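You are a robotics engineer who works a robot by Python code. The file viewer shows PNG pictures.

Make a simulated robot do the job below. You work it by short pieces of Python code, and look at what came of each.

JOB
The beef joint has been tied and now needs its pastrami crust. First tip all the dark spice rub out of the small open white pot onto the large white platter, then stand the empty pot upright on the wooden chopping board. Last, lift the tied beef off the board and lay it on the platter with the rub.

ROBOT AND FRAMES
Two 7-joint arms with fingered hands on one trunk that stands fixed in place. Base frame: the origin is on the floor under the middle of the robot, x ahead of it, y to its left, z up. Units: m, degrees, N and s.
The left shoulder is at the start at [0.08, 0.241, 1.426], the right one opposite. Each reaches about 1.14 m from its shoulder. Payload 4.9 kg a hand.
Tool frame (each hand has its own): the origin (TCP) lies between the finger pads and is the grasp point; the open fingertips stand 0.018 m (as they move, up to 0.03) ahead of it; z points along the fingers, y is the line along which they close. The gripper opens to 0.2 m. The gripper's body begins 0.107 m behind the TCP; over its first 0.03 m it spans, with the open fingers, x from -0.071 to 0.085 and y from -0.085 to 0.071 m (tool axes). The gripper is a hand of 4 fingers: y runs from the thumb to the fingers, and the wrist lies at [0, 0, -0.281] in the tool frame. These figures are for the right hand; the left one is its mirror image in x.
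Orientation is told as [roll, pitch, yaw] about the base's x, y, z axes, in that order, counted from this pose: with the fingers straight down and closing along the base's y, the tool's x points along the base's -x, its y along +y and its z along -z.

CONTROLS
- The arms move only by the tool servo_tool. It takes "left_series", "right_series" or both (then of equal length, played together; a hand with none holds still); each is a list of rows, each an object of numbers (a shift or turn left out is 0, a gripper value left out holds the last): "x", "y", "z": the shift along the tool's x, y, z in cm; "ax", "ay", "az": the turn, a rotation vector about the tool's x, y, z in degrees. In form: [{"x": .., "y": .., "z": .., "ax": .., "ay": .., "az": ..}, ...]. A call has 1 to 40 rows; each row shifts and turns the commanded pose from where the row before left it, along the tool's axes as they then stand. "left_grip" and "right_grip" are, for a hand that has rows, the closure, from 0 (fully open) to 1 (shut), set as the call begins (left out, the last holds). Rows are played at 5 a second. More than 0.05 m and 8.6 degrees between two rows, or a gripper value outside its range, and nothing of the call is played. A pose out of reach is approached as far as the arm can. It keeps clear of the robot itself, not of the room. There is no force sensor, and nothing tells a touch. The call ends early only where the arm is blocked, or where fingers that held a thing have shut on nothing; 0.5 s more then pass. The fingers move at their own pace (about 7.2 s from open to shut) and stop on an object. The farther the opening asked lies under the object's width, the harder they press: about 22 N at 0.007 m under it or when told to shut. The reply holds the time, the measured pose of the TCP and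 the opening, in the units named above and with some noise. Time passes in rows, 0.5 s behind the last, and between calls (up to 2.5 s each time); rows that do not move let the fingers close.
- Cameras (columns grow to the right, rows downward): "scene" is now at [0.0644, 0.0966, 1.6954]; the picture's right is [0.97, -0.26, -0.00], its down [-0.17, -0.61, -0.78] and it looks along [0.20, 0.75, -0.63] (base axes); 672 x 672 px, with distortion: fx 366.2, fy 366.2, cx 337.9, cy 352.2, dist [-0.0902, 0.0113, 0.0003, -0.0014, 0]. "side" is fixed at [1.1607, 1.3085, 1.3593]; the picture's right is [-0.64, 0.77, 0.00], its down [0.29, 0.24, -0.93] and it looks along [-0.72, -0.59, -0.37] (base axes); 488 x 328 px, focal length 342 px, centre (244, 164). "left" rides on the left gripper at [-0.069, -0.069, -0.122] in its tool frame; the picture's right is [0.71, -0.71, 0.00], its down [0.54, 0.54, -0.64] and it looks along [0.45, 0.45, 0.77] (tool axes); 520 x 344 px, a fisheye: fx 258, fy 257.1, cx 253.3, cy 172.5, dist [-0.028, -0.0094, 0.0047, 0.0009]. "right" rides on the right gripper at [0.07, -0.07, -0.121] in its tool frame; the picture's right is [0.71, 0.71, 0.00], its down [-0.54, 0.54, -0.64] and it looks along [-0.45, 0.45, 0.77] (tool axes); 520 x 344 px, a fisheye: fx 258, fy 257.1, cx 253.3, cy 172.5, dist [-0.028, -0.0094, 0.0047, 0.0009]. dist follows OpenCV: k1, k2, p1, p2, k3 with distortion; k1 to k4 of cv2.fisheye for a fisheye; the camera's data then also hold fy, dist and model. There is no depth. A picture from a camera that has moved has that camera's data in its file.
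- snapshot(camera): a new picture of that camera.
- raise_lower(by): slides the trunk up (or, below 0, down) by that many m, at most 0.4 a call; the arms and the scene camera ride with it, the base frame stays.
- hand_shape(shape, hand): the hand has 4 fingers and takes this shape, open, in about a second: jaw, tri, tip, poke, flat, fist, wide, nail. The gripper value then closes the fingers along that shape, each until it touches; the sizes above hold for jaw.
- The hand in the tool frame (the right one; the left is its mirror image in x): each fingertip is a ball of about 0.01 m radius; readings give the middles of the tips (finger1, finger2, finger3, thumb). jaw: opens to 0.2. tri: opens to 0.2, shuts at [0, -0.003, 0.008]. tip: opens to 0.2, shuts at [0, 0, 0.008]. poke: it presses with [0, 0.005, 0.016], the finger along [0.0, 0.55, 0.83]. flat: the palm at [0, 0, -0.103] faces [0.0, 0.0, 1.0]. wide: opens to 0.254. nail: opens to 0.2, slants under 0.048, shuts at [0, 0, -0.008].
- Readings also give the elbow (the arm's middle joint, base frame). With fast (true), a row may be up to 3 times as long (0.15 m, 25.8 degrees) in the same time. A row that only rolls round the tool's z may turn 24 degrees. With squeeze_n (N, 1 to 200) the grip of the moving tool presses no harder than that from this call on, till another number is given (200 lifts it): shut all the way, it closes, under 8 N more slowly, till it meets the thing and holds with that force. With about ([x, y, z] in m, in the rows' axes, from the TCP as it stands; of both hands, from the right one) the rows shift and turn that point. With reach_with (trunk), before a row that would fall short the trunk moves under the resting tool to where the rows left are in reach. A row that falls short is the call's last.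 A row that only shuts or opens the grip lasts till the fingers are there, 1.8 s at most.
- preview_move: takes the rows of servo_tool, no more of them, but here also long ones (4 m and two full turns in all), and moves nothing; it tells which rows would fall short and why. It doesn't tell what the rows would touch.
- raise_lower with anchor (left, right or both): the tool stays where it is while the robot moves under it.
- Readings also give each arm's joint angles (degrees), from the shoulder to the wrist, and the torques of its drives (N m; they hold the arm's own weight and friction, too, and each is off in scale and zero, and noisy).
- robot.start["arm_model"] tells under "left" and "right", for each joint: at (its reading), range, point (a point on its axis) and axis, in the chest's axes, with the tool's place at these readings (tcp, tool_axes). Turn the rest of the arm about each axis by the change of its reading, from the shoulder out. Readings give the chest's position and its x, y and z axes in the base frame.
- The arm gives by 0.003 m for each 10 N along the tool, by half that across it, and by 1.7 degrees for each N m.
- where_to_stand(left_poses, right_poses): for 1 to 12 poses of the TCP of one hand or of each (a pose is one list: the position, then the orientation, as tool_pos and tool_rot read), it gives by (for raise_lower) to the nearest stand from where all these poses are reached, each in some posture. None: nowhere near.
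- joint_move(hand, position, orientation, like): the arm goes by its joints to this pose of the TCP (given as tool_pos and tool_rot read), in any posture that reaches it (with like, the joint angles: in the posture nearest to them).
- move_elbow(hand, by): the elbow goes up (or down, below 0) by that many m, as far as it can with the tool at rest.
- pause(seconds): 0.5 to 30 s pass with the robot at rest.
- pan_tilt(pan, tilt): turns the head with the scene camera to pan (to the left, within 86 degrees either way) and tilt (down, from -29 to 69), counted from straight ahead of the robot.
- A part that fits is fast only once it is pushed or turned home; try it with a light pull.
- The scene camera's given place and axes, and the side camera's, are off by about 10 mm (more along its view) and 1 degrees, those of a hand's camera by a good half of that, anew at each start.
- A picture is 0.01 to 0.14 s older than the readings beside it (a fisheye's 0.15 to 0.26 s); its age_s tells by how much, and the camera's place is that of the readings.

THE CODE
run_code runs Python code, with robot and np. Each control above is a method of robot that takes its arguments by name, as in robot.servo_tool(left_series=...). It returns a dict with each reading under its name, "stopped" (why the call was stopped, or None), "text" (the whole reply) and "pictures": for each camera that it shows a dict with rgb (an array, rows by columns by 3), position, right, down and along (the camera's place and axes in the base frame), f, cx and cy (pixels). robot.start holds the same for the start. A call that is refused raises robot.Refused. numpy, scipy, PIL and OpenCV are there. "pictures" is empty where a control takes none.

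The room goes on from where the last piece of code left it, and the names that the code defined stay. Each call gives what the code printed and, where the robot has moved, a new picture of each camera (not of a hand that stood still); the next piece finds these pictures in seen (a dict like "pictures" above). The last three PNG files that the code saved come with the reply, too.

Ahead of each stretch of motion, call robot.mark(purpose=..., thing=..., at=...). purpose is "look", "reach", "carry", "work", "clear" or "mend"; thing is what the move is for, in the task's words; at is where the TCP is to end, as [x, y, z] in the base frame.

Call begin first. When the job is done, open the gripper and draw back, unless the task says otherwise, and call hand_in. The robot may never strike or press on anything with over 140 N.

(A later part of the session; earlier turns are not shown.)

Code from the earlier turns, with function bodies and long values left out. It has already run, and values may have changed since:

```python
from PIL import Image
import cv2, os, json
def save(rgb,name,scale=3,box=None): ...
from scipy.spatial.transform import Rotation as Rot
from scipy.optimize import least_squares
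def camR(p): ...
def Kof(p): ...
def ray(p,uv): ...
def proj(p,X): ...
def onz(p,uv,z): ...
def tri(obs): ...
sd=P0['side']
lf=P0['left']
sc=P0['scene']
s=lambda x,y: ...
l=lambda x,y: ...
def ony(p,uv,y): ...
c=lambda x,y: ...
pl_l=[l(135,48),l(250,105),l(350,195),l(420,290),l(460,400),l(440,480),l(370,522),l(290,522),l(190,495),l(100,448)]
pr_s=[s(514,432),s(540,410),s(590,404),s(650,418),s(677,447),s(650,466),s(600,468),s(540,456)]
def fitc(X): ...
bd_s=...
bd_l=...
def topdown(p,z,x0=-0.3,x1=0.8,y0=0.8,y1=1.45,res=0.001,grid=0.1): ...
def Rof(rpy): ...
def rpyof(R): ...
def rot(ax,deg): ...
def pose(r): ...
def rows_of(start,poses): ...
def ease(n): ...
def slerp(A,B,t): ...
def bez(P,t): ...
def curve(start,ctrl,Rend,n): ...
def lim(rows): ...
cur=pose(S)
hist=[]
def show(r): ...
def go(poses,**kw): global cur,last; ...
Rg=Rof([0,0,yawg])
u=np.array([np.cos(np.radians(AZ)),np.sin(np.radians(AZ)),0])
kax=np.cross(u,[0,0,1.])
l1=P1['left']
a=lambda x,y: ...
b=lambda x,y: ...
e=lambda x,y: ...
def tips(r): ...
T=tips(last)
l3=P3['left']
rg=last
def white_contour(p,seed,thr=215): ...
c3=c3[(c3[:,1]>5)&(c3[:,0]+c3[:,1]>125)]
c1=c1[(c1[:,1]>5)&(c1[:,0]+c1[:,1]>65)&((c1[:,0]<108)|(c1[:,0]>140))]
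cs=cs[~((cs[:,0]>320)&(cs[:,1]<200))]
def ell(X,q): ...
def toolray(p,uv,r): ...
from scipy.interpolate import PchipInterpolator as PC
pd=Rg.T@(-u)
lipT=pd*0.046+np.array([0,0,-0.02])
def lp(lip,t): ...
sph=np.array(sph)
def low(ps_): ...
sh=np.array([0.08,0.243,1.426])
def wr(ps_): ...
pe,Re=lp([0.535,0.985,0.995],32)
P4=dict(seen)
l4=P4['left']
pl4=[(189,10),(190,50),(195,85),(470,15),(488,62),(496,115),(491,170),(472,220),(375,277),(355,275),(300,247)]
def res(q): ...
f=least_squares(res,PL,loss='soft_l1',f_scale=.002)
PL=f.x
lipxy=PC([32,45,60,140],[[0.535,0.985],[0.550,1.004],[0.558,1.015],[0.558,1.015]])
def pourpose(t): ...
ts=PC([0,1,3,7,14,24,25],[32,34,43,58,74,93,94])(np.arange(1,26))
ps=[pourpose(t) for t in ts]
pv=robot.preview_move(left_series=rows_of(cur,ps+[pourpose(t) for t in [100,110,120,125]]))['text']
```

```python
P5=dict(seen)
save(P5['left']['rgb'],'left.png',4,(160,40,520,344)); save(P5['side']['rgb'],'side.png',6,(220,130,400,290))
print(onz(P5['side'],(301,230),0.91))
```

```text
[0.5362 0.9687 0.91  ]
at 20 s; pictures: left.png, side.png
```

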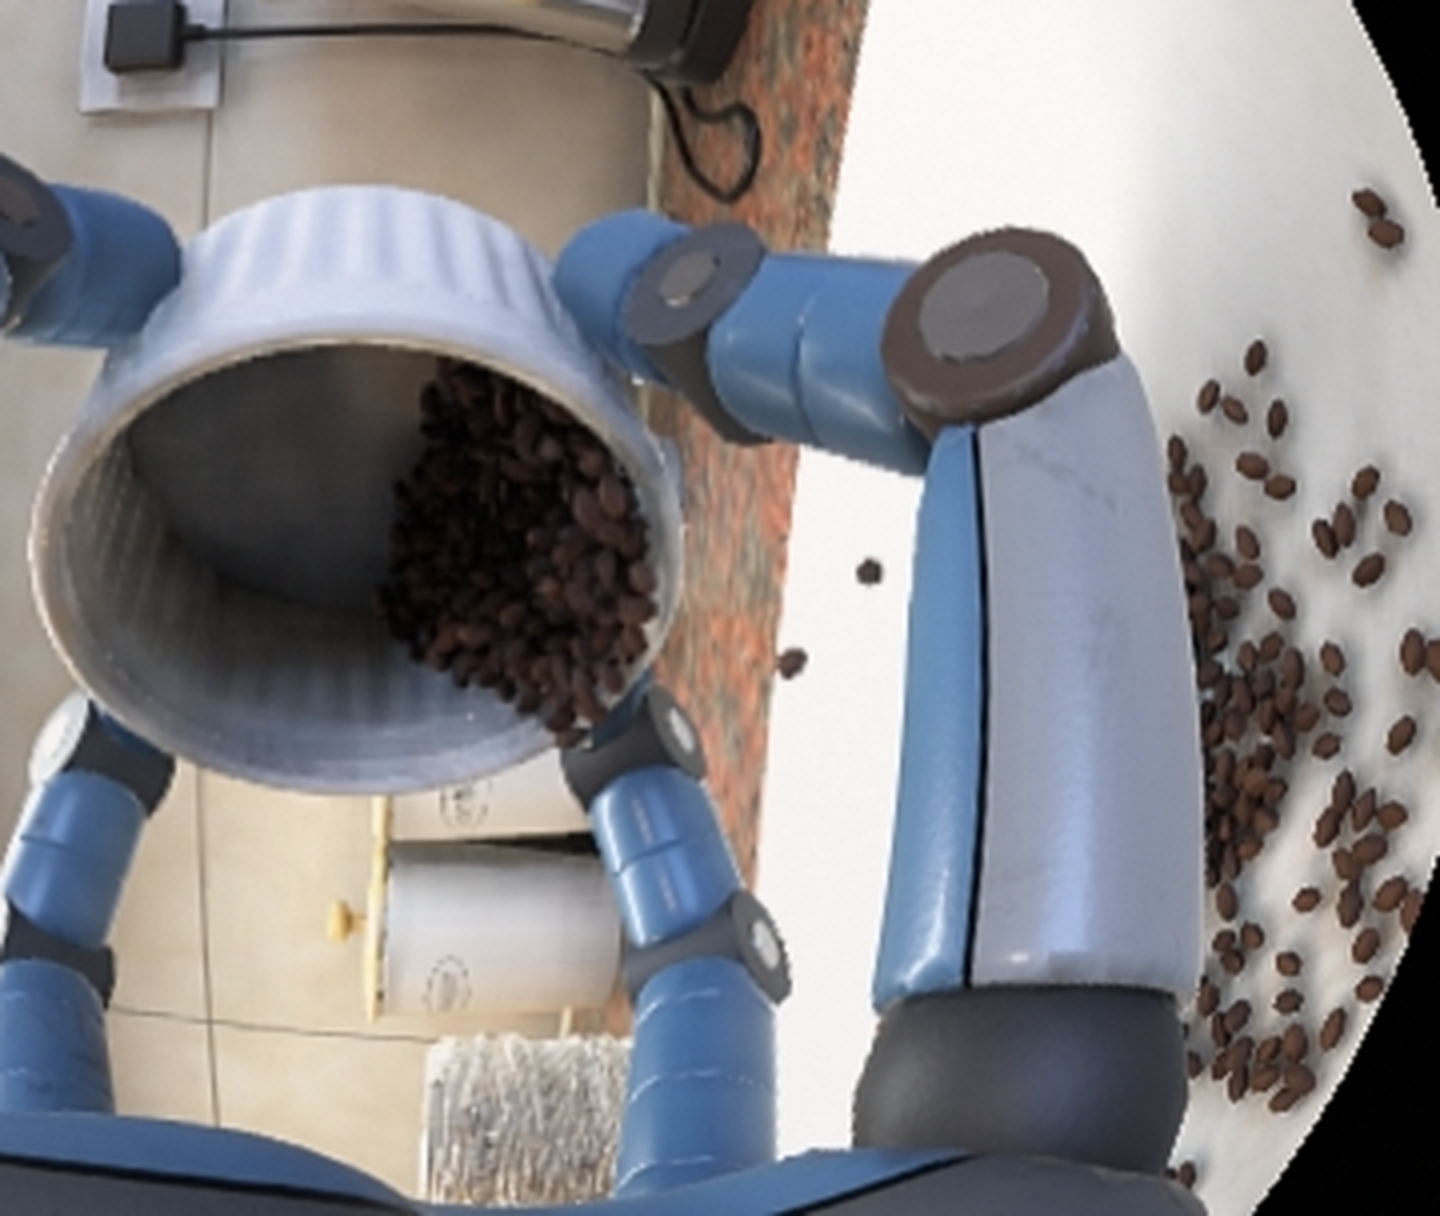

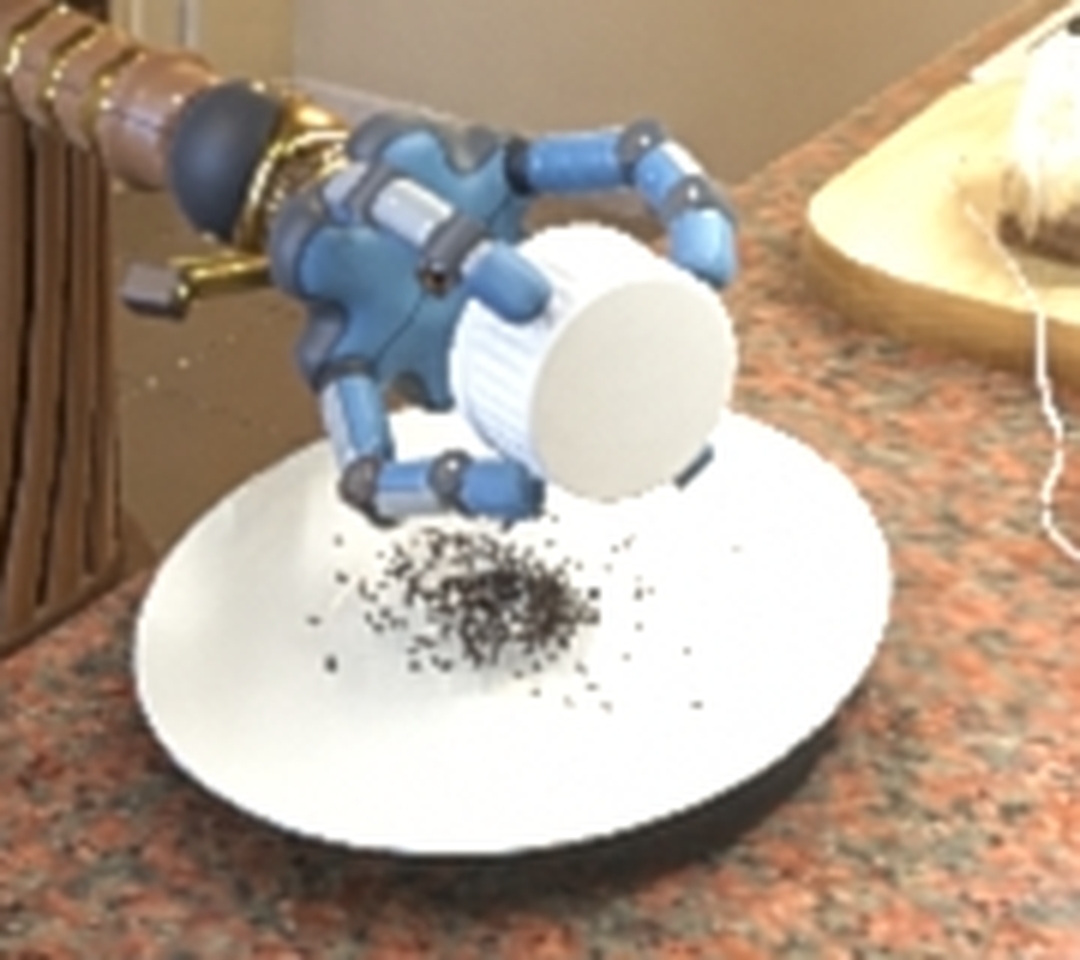

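```python
print('counter edge',onz(l1,[a(1290,890),a(1180,510),a(1110,190)],0.903))
lipxy=PC([32,45,60,94,110,140],[[0.535,0.985],[0.550,1.004],[0.558,1.015],[0.558,1.015],[0.562,1.022],[0.562,1.022]])
ts=PC([0,1,12,19,20],[94,95,112,124,125])(np.arange(1,21))
ps=[pourpose(t) for t in ts]; ps+=[ps[-1]]*2
robot.mark(purpose='work',thing='tip the spice rub onto the large white platter',at=ps[-1][0].tolist())
r=go(ps)
P6=r['pictures']
save(P6['left']['rgb'],'left.png',4,(160,40,520,344)); save(P6['side']['rgb'],'side.png',6,(220,120,400,290))
```

```text
counter edge [[0.0856 0.8609 0.903 ]
 [0.202  0.8597 0.903 ]
 [0.2722 0.8504 0.903 ]]
stopped None
clock 25.2
left_tool_pos [0.5558, 1.0112, 1.1016]
left_tool_rot [134.7, -35.4, -57.8]
left_gripper_width 0.0799
left_fingertips [[-0.0514, 0.0004, 0.0075], [0.0003, 0.0499, 0.0083], [0.0457, 0.0002, 0.0067], [-0.0002, -0.0481, 0.0078]]
left_joint angles [31.7, 45.0, 73.0, 45.0, 118.2, -58.1, -117.1]
left_joint torques [-1.71, 36.19, -7.75, 6.7, 0.96, -2.17, 0.03]
left_elbow [0.3368, 0.4433, 1.1195]
chest position [0.007, 0.005, 1.426]
Traceback (most recent call last):
  File "code15", line 9, in <module>
    save(P6['left']['rgb'],'left.png',4,(160,40,520,344)); save(P6['side']['rgb'],'side.png',6,(220,120,400,290))
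         ~~^^^^^^^^
KeyError: 'left'
at 25 s; pictures: scene, left, side
```

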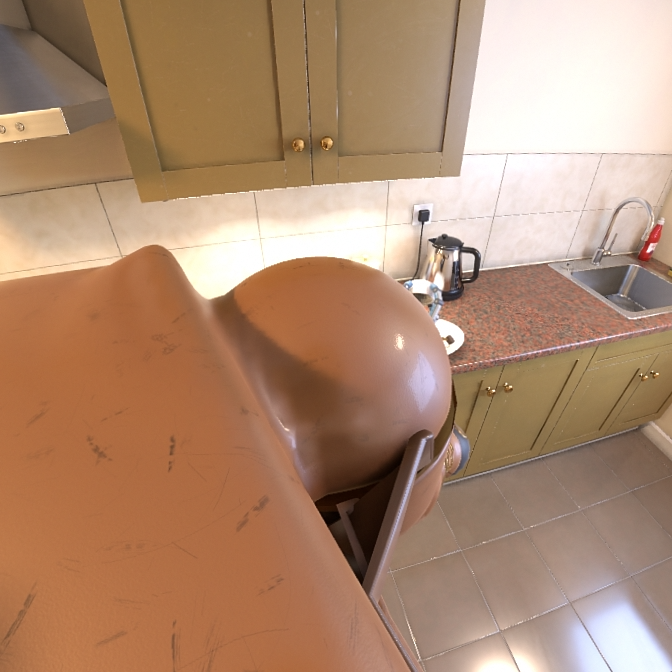

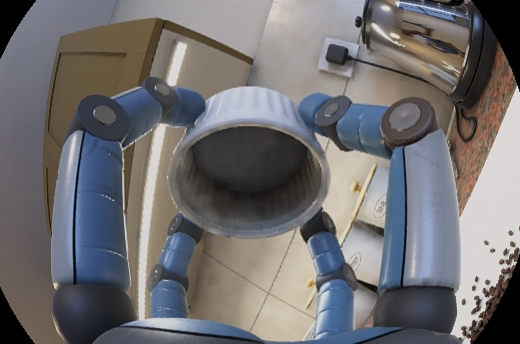

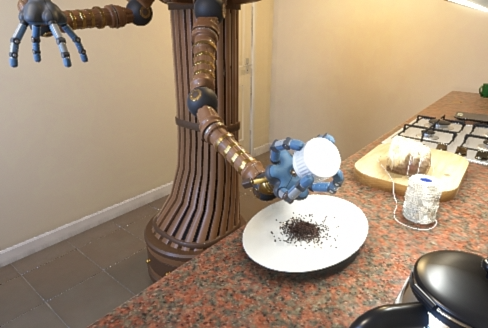

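```python
P6=dict(seen)
g=(255*(P6['left']['rgb']/255.)**0.55).astype(np.uint8)
save(g,'left.png',5,(150,70,420,344)); save(P6['side']['rgb'],'side.png',6,(200,120,400,290)); save(P6['scene']['rgb'],'scene.png',8,(385,255,505,385))
```

```text
at 25 s; pictures: left.png, side.png, scene.png
```

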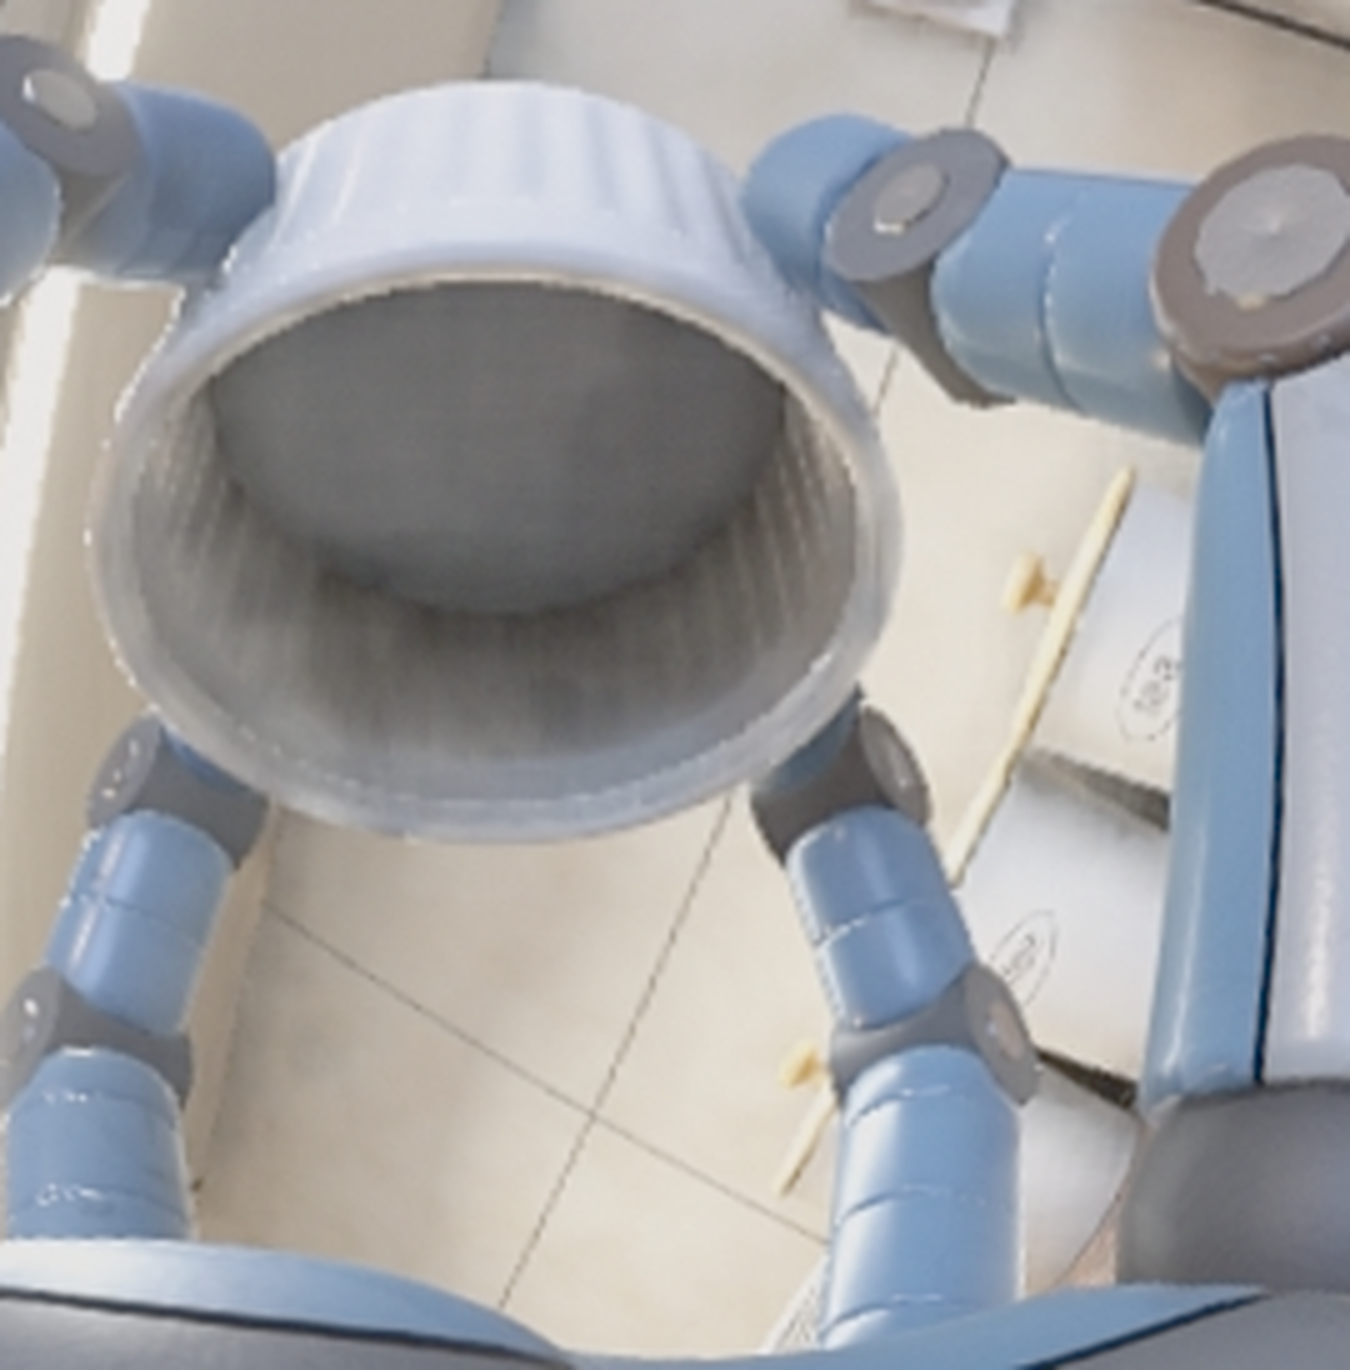

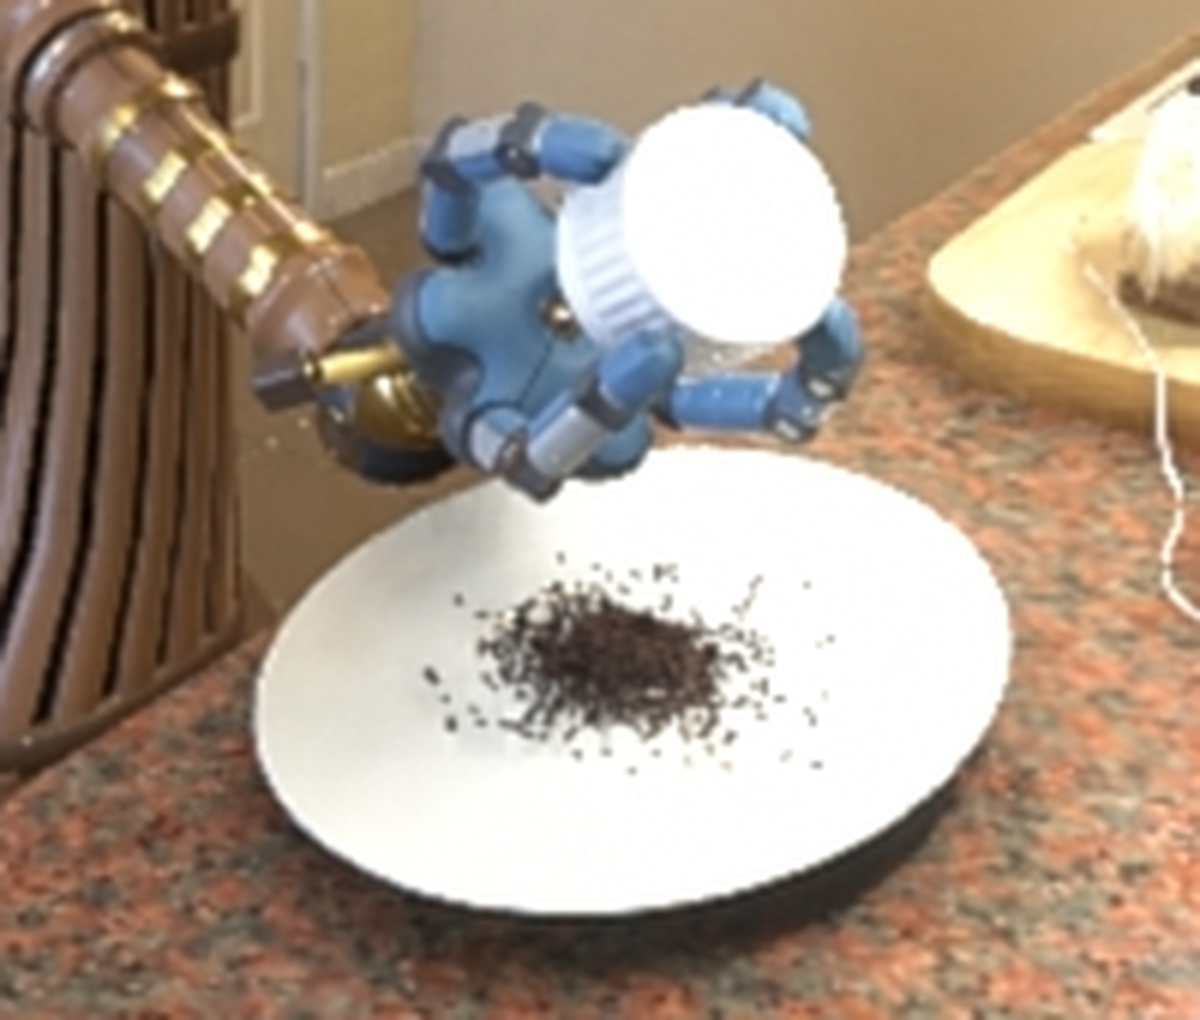

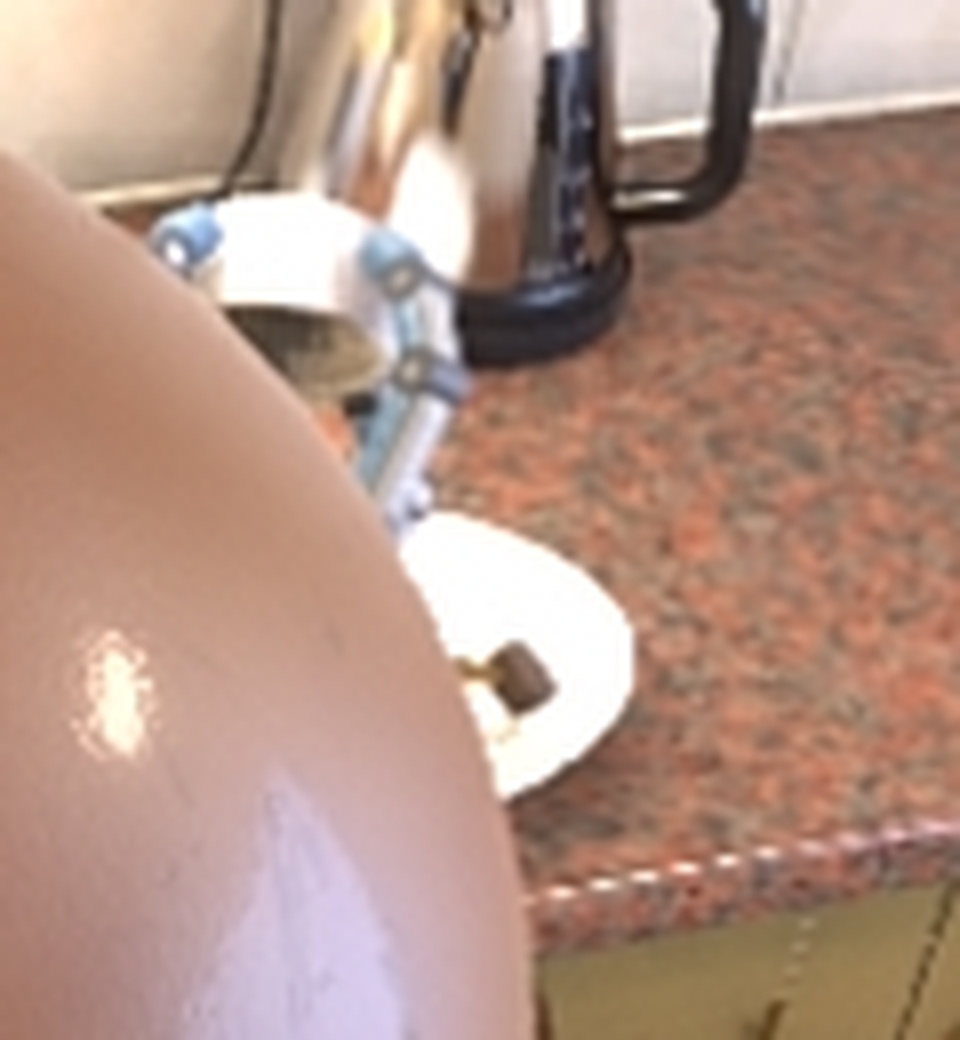

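```python
bd_1=[b(242,585),b(290,505),b(520,412),b(610,372),b(700,342),b(830,320),b(960,345),b(1060,405),b(985,903),b(1125,876),b(405,768),b(265,650)]
bd_3=[(x/3-.5,y/3-.5) for x,y in [(560,845),(700,815),(830,797),(930,800),(400,868),(1100,930)]]
def rr(X,q):
    d=abs((X[:,:2]-q[:2])@rot([0,0,1],q[4])[:2,:2])-(q[2:4]-q[6]); return np.linalg.norm(np.maximum(d,0),axis=1)+np.minimum(d.max(1),0)-q[6]
# side camera correction from fingertips, the pot and the platter
obsT=[e(330,582),e(520,552),e(375,488),e(195,510)]
def adj(p,w):
    q=dict(p);Rw=Rot.from_rotvec(w[:3]).as_matrix()
    for k in ['right','down','along']: q[k]=Rw@p[k]
    q['position']=p['position']+w[3:6]; return q
T4=tips(hist[3]); o4=[(230+x/6-.5,130+y/6-.5) for x,y in [(514,492),(685,452),(404,502)]]
def res(w):
    q=adj(sd,w); cc=fitc(onz(q,pr_s,0.956))[0]
    return np.r_[(proj(q,T)-obsT).ravel(),(proj(q,T4[[0,1,3]])-o4).ravel(),ell(onz(q,cs[::25],PL[5]),PL)*200,(cc-[.279,.951])*200,w[:3]/.017*.5,w[3:]/.01*.5]
f=least_squares(res,np.zeros(6)); WS=f.x; sdc=adj(sd,WS); print(WS,np.std(f.fun))
f=least_squares(lambda q:np.r_[rr(onz(l1,bd_1,q[5]),q),rr(onz(l3,bd_3,q[5]),q),.5*rr(onz(lf,bd_l,q[5]),q),.5*rr(onz(sdc,bd_s,q[5]),q)],[0,1.07,.2,.145,0,.95,.08],loss='soft_l1',f_scale=.003); BD=f.x; print(BD,np.std(f.fun))
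Image.fromarray(np.hstack([topdown(p,BD[5],-0.28,0.3,0.84,1.3,0.0008,0.05) for p in [l1,lf]])).save('td.png')
print('heap',onz(sdc,(200+620/6-.5,120+660/6-.5),0.915))
```

```text
[-0.011  -0.0007 -0.0043 -0.0074  0.0059 -0.0042] 0.48070694683660264
[-0.003   1.0779  0.1951  0.1493  2.3016  0.9466  0.0931] 0.003542313631295198
heap [0.5312 0.9791 0.915 ]
at 25 s; pictures: td.png
```

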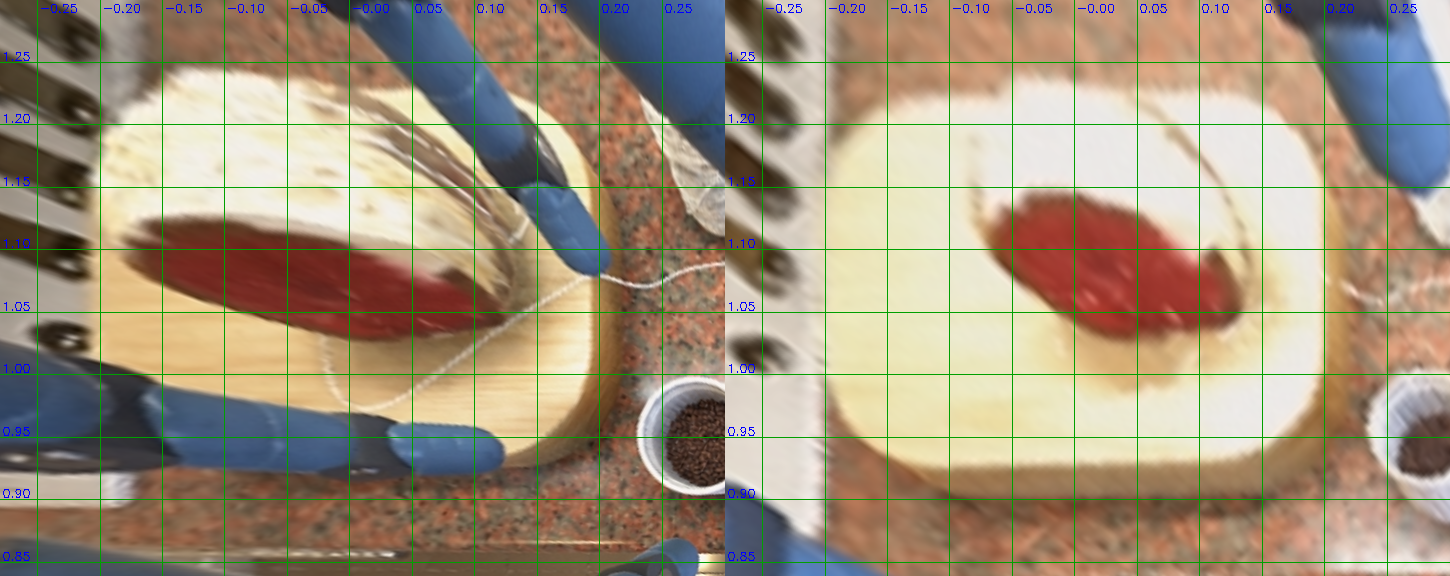

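```python
face1=[b(725,535),b(680,575),b(672,680),b(720,775),b(800,850),b(880,898),b(955,898),b(975,850),b(950,740),b(890,660),b(800,580)]
face0=[l(700,765),l(680,800),l(720,860),l(790,905),l(860,908),l(888,880),l(870,825),l(810,785),l(750,750)]
for y in [1.015,1.025,1.035]:
    A=ony(l1,face1,y);B=ony(lf,face0,y); print(y,A.min(0),A.max(0),B.min(0),B.max(0))
def onx(p,uv,x):
    d=np.atleast_2d(ray(p,uv)); t=(x-p['position'][0])/d[:,0]; return p['position']+d*t[:,None]
print(ony(l1,face1,1.025))
print(onx(sdc,[e(690,458),e(790,482),e(890,520)],0.03)); print(onx(sdc,[e(640,650),e(770,690),e(900,650),e(908,570)],0.11))
```

```text
1.015 [0.0168 1.015  0.9727] [0.1919 1.015  1.057 ] [0.0182 1.015  0.9655] [0.1801 1.015  1.0576]
1.025 [-0.0135  1.025   0.9557] [0.1764 1.025  1.0471] [0.0078 1.025  0.9558] [0.1731 1.025  1.0499]
1.035 [-0.0438  1.035   0.9388] [0.161  1.035  1.0373] [-0.0026  1.035   0.9462] [0.1661 1.035  1.0422]
[[ 0.1558  1.025   0.9761]
 [ 0.1754  1.025   1.0012]
 [ 0.1764  1.025   1.0299]
 [ 0.1555  1.025   1.0434]
 [ 0.1175  1.025   1.0471]
 [ 0.0703  1.025   1.0441]
 [ 0.0106  1.025   1.0245]
 [-0.0135  1.025   0.9985]
 [ 0.0018  1.025   0.9617]
 [ 0.0518  1.025   0.9557]
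 [ 0.1144  1.025   0.9636]]
[[0.03   1.0171 1.0325]
 [0.03   1.0682 1.0288]
 [0.03   1.1179 1.0181]]
[[0.11   1.0287 0.9497]
 [0.11   1.0935 0.9443]
 [0.11   1.1471 0.9794]
 [0.11   1.1436 1.0195]]
at 25 s; pictures: none, as the robot has not moved
```

```python
print('cabinet corner',tri([(P6['left'],(158,19)),(sc,(459,177))]))
o,d=toolray(l3,(253,86),rg)
for z in [0.028,0.032,0.036]: X=o+d*(z-o[2])/d[2]; print(z,X,np.hypot(*(X[:2]-[-0.0026,0.0003])))
Rp=Rof([0,0,-20]); spot=np.array([-0.108,1.012])
n=30; ps=[]
sm=lambda t:(lambda x:x*x*(3-2*x))(np.clip(t,0,1))
for i in range(1,n+1):
    t=i/n; s_=sm(t)
    p=bez([cur[0],[0.53,0.98,1.11],[0.25,0.90,1.11],[-0.09,0.93,1.11],np.r_[spot,1.10],np.r_[spot,1.01]],s_)
    R=rot([0,0,1],-37*sm((t-0.3)/0.55))@rot(kax,125*(1-sm(t/0.78)))@Rg
    ps.append((p,R))
for q in ps[::2]: print(q[0],round(low(q),3),wr(q))
print(lim(rows_of(cur,ps)))
pv=robot.preview_move(left_series=rows_of(cur,ps))['text']; print(pv)
if pv.startswith('every row') and lim(rows_of(cur,ps))[0]<5 and lim(rows_of(cur,ps))[1]<8.6:
    robot.mark(purpose='carry',thing='empty pot to the wooden chopping board',at=[-0.108,1.012,0.978])
    r=go(ps)
```

```text
cabinet corner (array([0.7093, 1.1278, 1.4315]), [0.0117, 0.0117])
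0.028 [-0.0304 -0.0293  0.028 ] 0.0406604452866731
0.032 [-0.0294 -0.0283  0.032 ] 0.03914828182759903
0.036 [-0.0283 -0.0272  0.036 ] 0.03763616524514915
[0.5568 1.0126 1.1011] 0.958 [0.4479 0.8077 0.9426]
[0.5515 1.0082 1.1022] 0.972 [0.4366 0.792  0.9644]
[0.5341 0.9989 1.1039] 0.989 [0.4104 0.7662 1.0063]
[0.4958 0.9851 1.1057] 1.014 [0.3652 0.7395 1.0659]
[0.431  0.969  1.1072] 1.04 [0.2998 0.7224 1.1378]
[0.3414 0.9546 1.108 ] 1.056 [0.213  0.7277 1.2128]
[0.2363 0.9462 1.1075] 1.054 [0.114  0.7611 1.28  ]
[0.13   0.9464 1.105 ] 1.053 [0.0239 0.8159 1.3302]
[0.037  0.9553 1.0996] 1.052 [-0.0413  0.8788  1.3584]
[-0.0325  0.9701  1.0902] 1.049 [-0.0772  0.9356  1.3654]
[-0.076   0.9864  1.0763] 1.04 [-0.0913  0.9769  1.3567]
[-0.0978  0.9998  1.0586] 1.025 [-0.0983  0.9995  1.3396]
[-0.1059  1.008   1.0392] 1.005 [-0.1059  1.008   1.3202]
[-0.1078  1.0114  1.022 ] 0.988 [-0.1078  1.0114  1.303 ]
[-0.108   1.012   1.0115] 0.977 [-0.108   1.012   1.2925]
(np.float64(5.400341931438611), np.float64(8.279984080256236))
every row is in reach
left fingertips at the last pose, as now bent (base frame): [[-0.06, 0.993, 1.003], [-0.092, 1.057, 1.003], [-0.152, 1.026, 1.003], [-0.126, 0.965, 1.002]]
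at 25 s; pictures: scene, side
```

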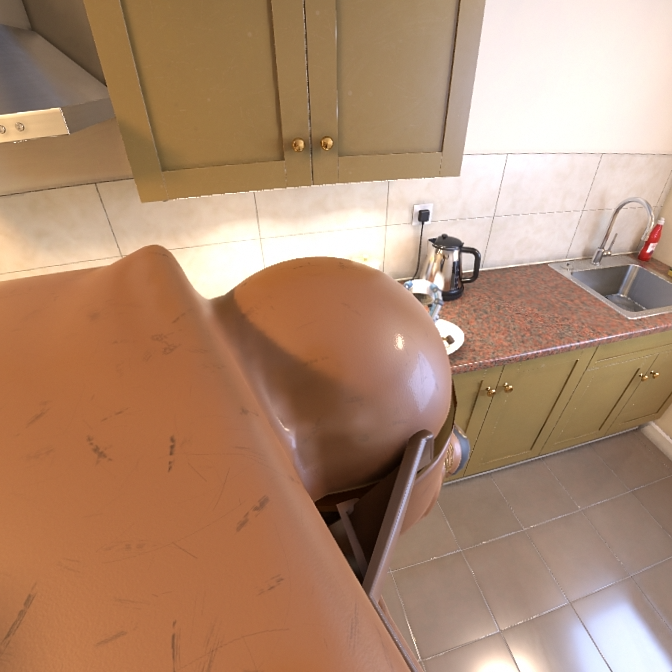

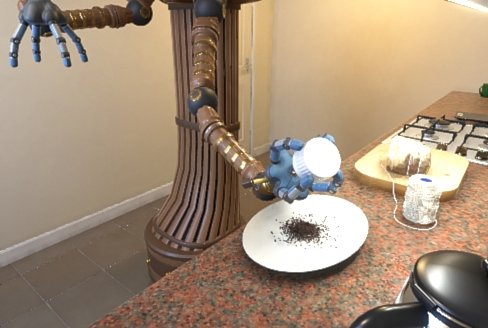

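```python
n=35; ps=[]
for i in range(1,n+1):
    t=i/n; s_=sm(t)
    p=bez([cur[0],[0.53,0.98,1.11],[0.25,0.90,1.12],[-0.09,0.92,1.125],np.r_[spot,1.11],np.r_[spot,1.005]],s_)
    R=rot([0,0,1],-37*sm((t-0.3)/0.55))@rot(kax,125*(1-sm(t/0.76)))@Rg
    ps.append((p,R))
print(lim(rows_of(cur,ps)))
robot.mark(purpose='carry',thing='empty pot to the wooden chopping board',at=[-0.108,1.012,0.978])
r=go(ps)
```

```text
(np.float64(4.640726141402481), np.float64(7.240454392773196))
stopped None
clock 33.5
left_tool_pos [-0.1092, 1.0096, 1.0054]
left_tool_rot [0.0, -0.2, -19.9]
left_gripper_width 0.0799
left_fingertips [[-0.0514, 0.0004, 0.0075], [0.0003, 0.0499, 0.0083], [0.0457, 0.0002, 0.0067], [-0.0002, -0.0481, 0.0078]]
left_joint angles [80.2, 66.8, 63.7, 55.4, -55.6, -96.3, -58.0]
left_joint torques [-2.11, 42.69, -10.46, 6.05, 0.29, -0.04, 0.0]
left_elbow [0.1149, 0.6568, 1.2682]
chest position [0.0043, 0.0045, 1.4246]
at 34 s; pictures: scene, left, side
```

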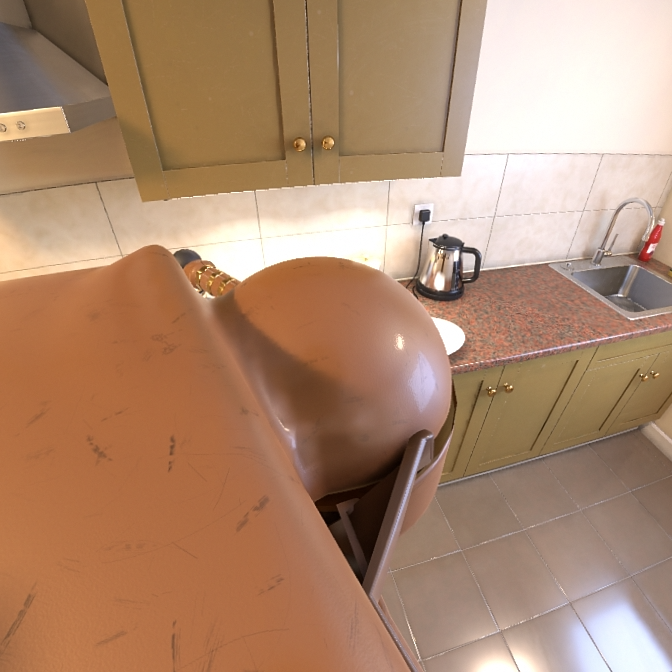

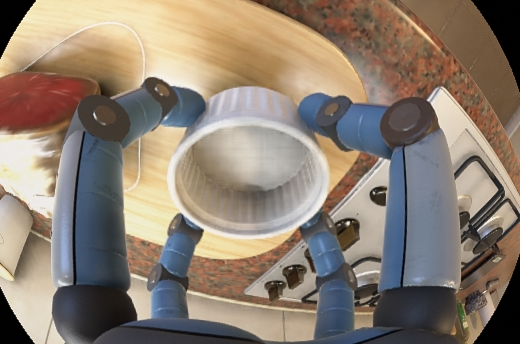

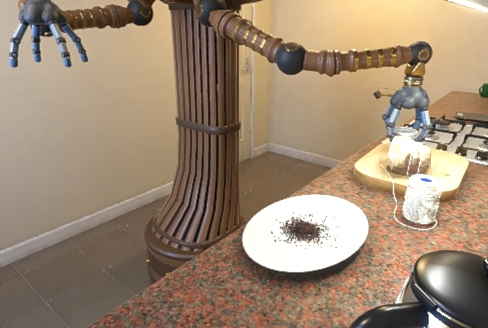

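```python
P7=dict(seen); l7=P7['left']
save(l7['rgb'],'left.png',3)
Image.fromarray(np.hstack([topdown(p,0.947,-0.28,0.3,0.84,1.3,0.0008,0.05) for p in [l1,l7]])).save('td.png')
st7=[(22,70),(50,49),(75,34),(103,23),(125,26),(140,42),(144,65)]
st1=[b(850,568),b(950,590),b(1030,615),b(1083,655),b(1060,692),b(1010,715),b(960,733)]
def dpoly(X,Pl):
    D=[]
    for A_,B_ in zip(Pl[:-1],Pl[1:]):
        t=np.clip((X-A_)@(B_-A_)/((B_-A_)@(B_-A_)),0,1);D.append(np.linalg.norm(X-A_-t[:,None]*(B_-A_),axis=1))
    return np.min(D,0)
for z in [0.94,0.944,0.948,0.952,0.956]: print(z,dpoly(onz(l1,st1,z),onz(l7,st7,z)))
```

```text
0.94 [0.0149 0.0114 0.0081 0.0079 0.0171 0.0228 0.0392]
0.944 [0.0097 0.0065 0.0052 0.0041 0.0098 0.0159 0.0345]
0.948 [0.0046 0.0016 0.0009 0.0003 0.0026 0.0112 0.0314]
0.952 [0.0006 0.0033 0.0033 0.0004 0.0047 0.0114 0.0302]
0.956 [0.0057 0.0082 0.0075 0.0006 0.0104 0.0164 0.0312]
at 34 s; pictures: left.png, td.png
```

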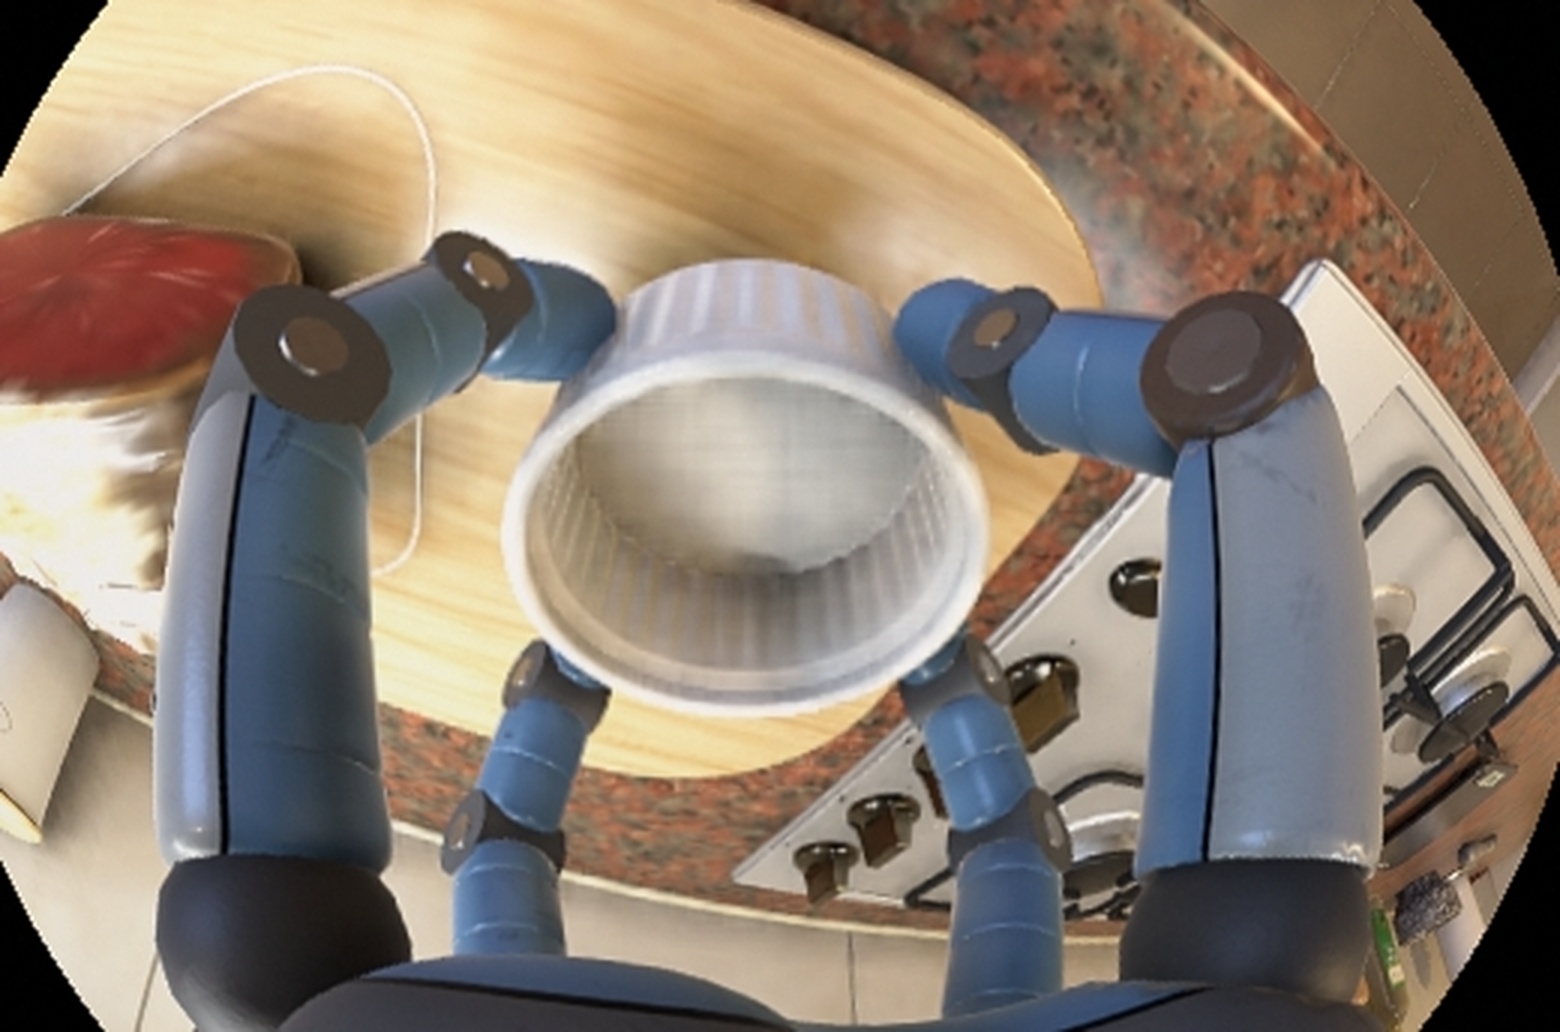

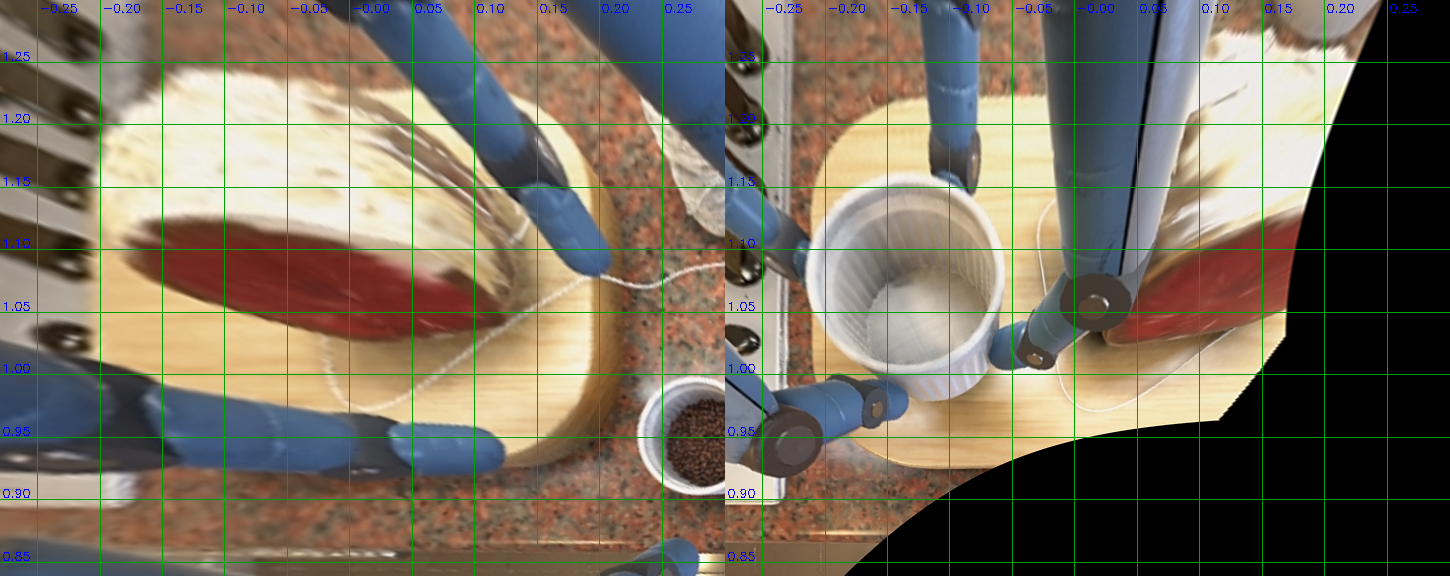

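```python
def patch(p,z,x0,x1,y0,y1,res=0.001):
    X,Y=np.meshgrid(np.arange(x0,x1,res),np.arange(y0,y1,res)); uv=proj(p,np.c_[X.ravel(),Y.ravel(),np.full(X.size,z)]).reshape(*X.shape,2).astype(np.float32)
    im=cv2.remap(p['rgb'].astype(np.float32),uv[...,0],uv[...,1],cv2.INTER_LINEAR); im=np.log(im+10); im=cv2.GaussianBlur(im,(0,0),1)-cv2.GaussianBlur(im,(0,0),7); return im
def ncc(A,B): A=A-A.mean();B=B-B.mean(); return (A*B).sum()/np.sqrt((A*A).sum()*(B*B).sum())
for z in np.arange(0.892,0.916,0.002): print(round(z,3),round(ncc(patch(l1,z,.315,.36,.885,.93),patch(l3,z,.315,.36,.885,.93)),3),round(ncc(patch(l1,z,.19,.24,.86,.895),patch(l3,z,.19,.24,.86,.895)),3))
```

```text
0.892 0.292 -0.055
0.894 0.294 -0.038
0.896 0.294 -0.007
0.898 0.292 0.025
0.9 0.285 0.071
0.902 0.276 0.126
0.904 0.267 0.186
0.906 0.258 0.234
0.908 0.253 0.24
0.91 0.261 0.247
0.912 0.282 0.239
0.914 0.305 0.195
0.916 0.332 0.122
at 34 s; pictures: none, as the robot has not moved
```

```python
Image.fromarray(np.hstack([topdown(p,0.905,0.15,0.45,0.83,1.13,0.0005,0.05) for p in [l1,l3]])).save('td.png')
for box in [(.33,.365,.90,.935),(.19,.235,.865,.895),(.30,.34,.885,.915),(.335,.37,.93,.965)]:
    z=0.905;m=0.012
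    A=patch(l1,z,box[0]-m,box[1]+m,box[2]-m,box[3]+m,0.0005);B=patch(l3,z,*box,0.0005)
    cc=cv2.matchTemplate(A,B,cv2.TM_CCOEFF_NORMED);_,mx,_,lc=cv2.minMaxLoc(cc)
    dxy=np.array(lc)*0.0005-m; X=np.array([(box[0]+box[1])/2,(box[2]+box[3])/2,z])
    print(round(mx,2),dxy,tri([(l3,proj(l3,X)),(l1,proj(l1,X+np.r_[dxy,0]))]))
for rr_,uv in [(hist[4],(220+630/6-.5,130+388/6-.5)),(hist[5],(200+734/6-.5,120+222/6-.5))]:
    o,d=toolray(sdc,uv,rr_); t=-((o[:2]-[-.0026,0])@d[:2])/(d[:2]@d[:2]); print(o+d*t)
```

```text
0.8 [0.012 0.002] (array([0.3702, 0.9009, 1.1032]), [0.002, 0.002])
0.79 [ 0.0035 -0.001 ] (array([0.2202, 0.8803, 0.9125]), [0.0008, 0.0008])
0.9 [ 0.0015 -0.0015] (array([0.3232, 0.8993, 0.9151]), [0.0009, 0.0009])
0.68 [ 0.001  -0.0025] (array([0.3547, 0.941 , 0.9272]), [0.0005, 0.0005])
[-0.0032  0.0033  0.0215]
[-0.0033  0.0004  0.0304]
at 34 s; pictures: td.png
```

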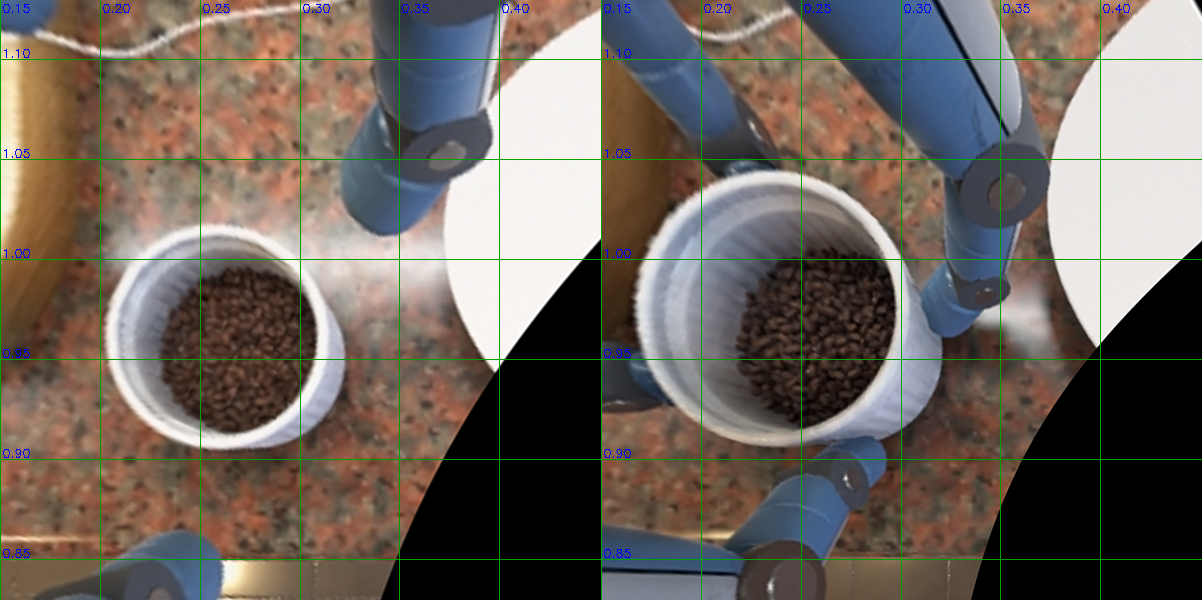

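```python
robot.mark(purpose='carry',thing='stand the empty pot on the wooden chopping board',at=[-0.108,1.012,0.971])
r=go([(np.r_[spot,z],Rp) for z in [1.0,0.991,0.983,0.977,0.973,0.971]])
```

```text
stopped None
clock 35.1
left_tool_pos [-0.11, 1.0107, 0.9728]
left_tool_rot [-0.1, -0.1, -19.9]
left_gripper_width 0.0799
left_fingertips [[-0.0514, 0.0004, 0.0075], [0.0003, 0.0499, 0.0083], [0.0457, 0.0002, 0.0067], [-0.0002, -0.0481, 0.0078]]
left_joint angles [80.8, 65.7, 65.3, 52.8, -55.7, -93.0, -57.1]
left_joint torques [-2.24, 39.64, -8.26, 3.99, 0.66, 0.0, 0.17]
left_elbow [0.1105, 0.6529, 1.2577]
chest position [0.0033, 0.0049, 1.4261]
at 35 s; pictures: scene, left, side
```

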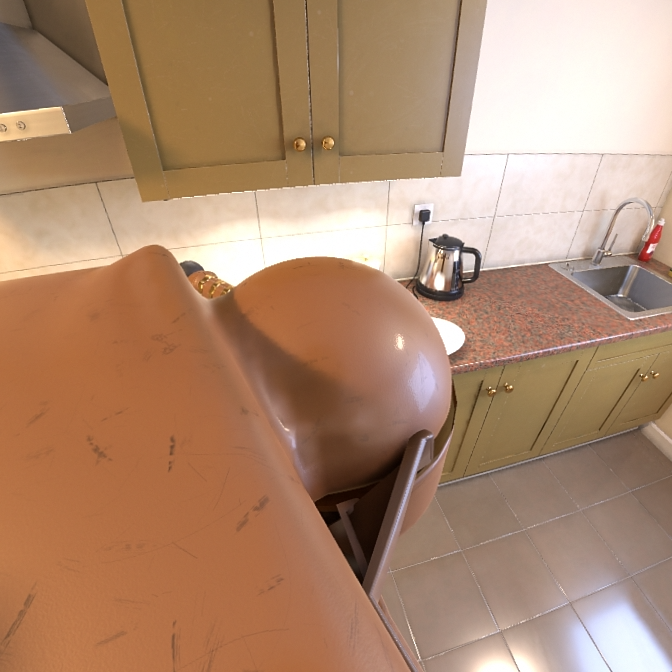

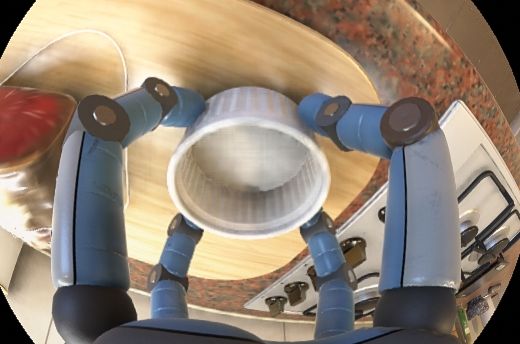

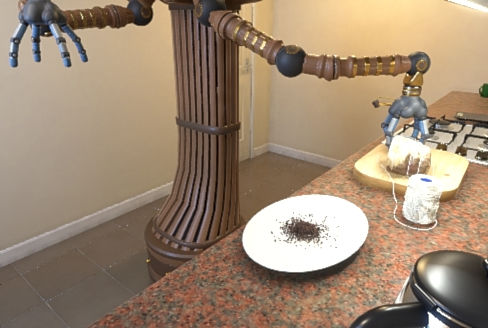

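```python
P8=dict(seen); l8=P8['left']
t3=lambda x,y:(x/3-.5,y/3-.5)
face7=[t3(5,232),t3(70,216),t3(170,222),t3(270,235),t3(300,268),t3(200,385),t3(100,398),t3(10,403)]
def onpl(p,uv,q):
    n=np.array([q[1],1,q[2]]);o=np.array([0.08,q[0],1.0]);d=np.atleast_2d(ray(p,uv));return p['position']+d*(((o-p['position'])@n)/(d@n))[:,None]
def res(q):
    A=onpl(l1,face1,q);A=np.vstack([A,A[:1]])
    return np.r_[dpoly(onpl(l7,face7,q),A),.5*dpoly(onpl(lf,face0,q),A)]
for q0 in [[1.025,0,0],[1.03,-.2,0]]:
    f=least_squares(res,q0);print(f.x,f.fun.mean())
print(onpl(l1,face1,f.x));print(onpl(l7,face7,f.x))
Image.fromarray(np.hstack([cv2.resize(l8['rgb'][20:300,0:160],None,fx=4,fy=4,interpolation=cv2.INTER_CUBIC),cv2.resize(P8['side']['rgb'][100:212,360:460],None,fx=10,fy=10,interpolation=cv2.INTER_CUBIC)])).save('left.png')
```

```text
[ 1.0306 -0.1439 -0.039 ] 0.003193134859188616
[ 1.0306 -0.1439 -0.039 ] 0.0031931164904879326
[[0.1354 1.0369 0.9578]
 [0.1518 1.0401 0.9808]
 [0.1512 1.0413 1.0117]
 [0.1314 1.0391 1.0292]
 [0.0981 1.0346 1.0376]
 [0.0602 1.0293 1.0398]
 [0.0174 1.0226 1.0273]
 [0.0027 1.0197 1.0058]
 [0.0159 1.0202 0.9697]
 [0.0522 1.0249 0.956 ]
 [0.1008 1.0317 0.9526]]
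[[0.1398 1.0379 0.9666]
 [0.118  1.0342 0.9523]
 [0.0719 1.0274 0.9495]
 [0.0331 1.0218 0.9494]
 [0.0136 1.0196 0.9647]
 [0.0091 1.021  1.0169]
 [0.0303 1.0245 1.0278]
 [0.0545 1.0283 1.0362]]
at 35 s; pictures: left.png
```

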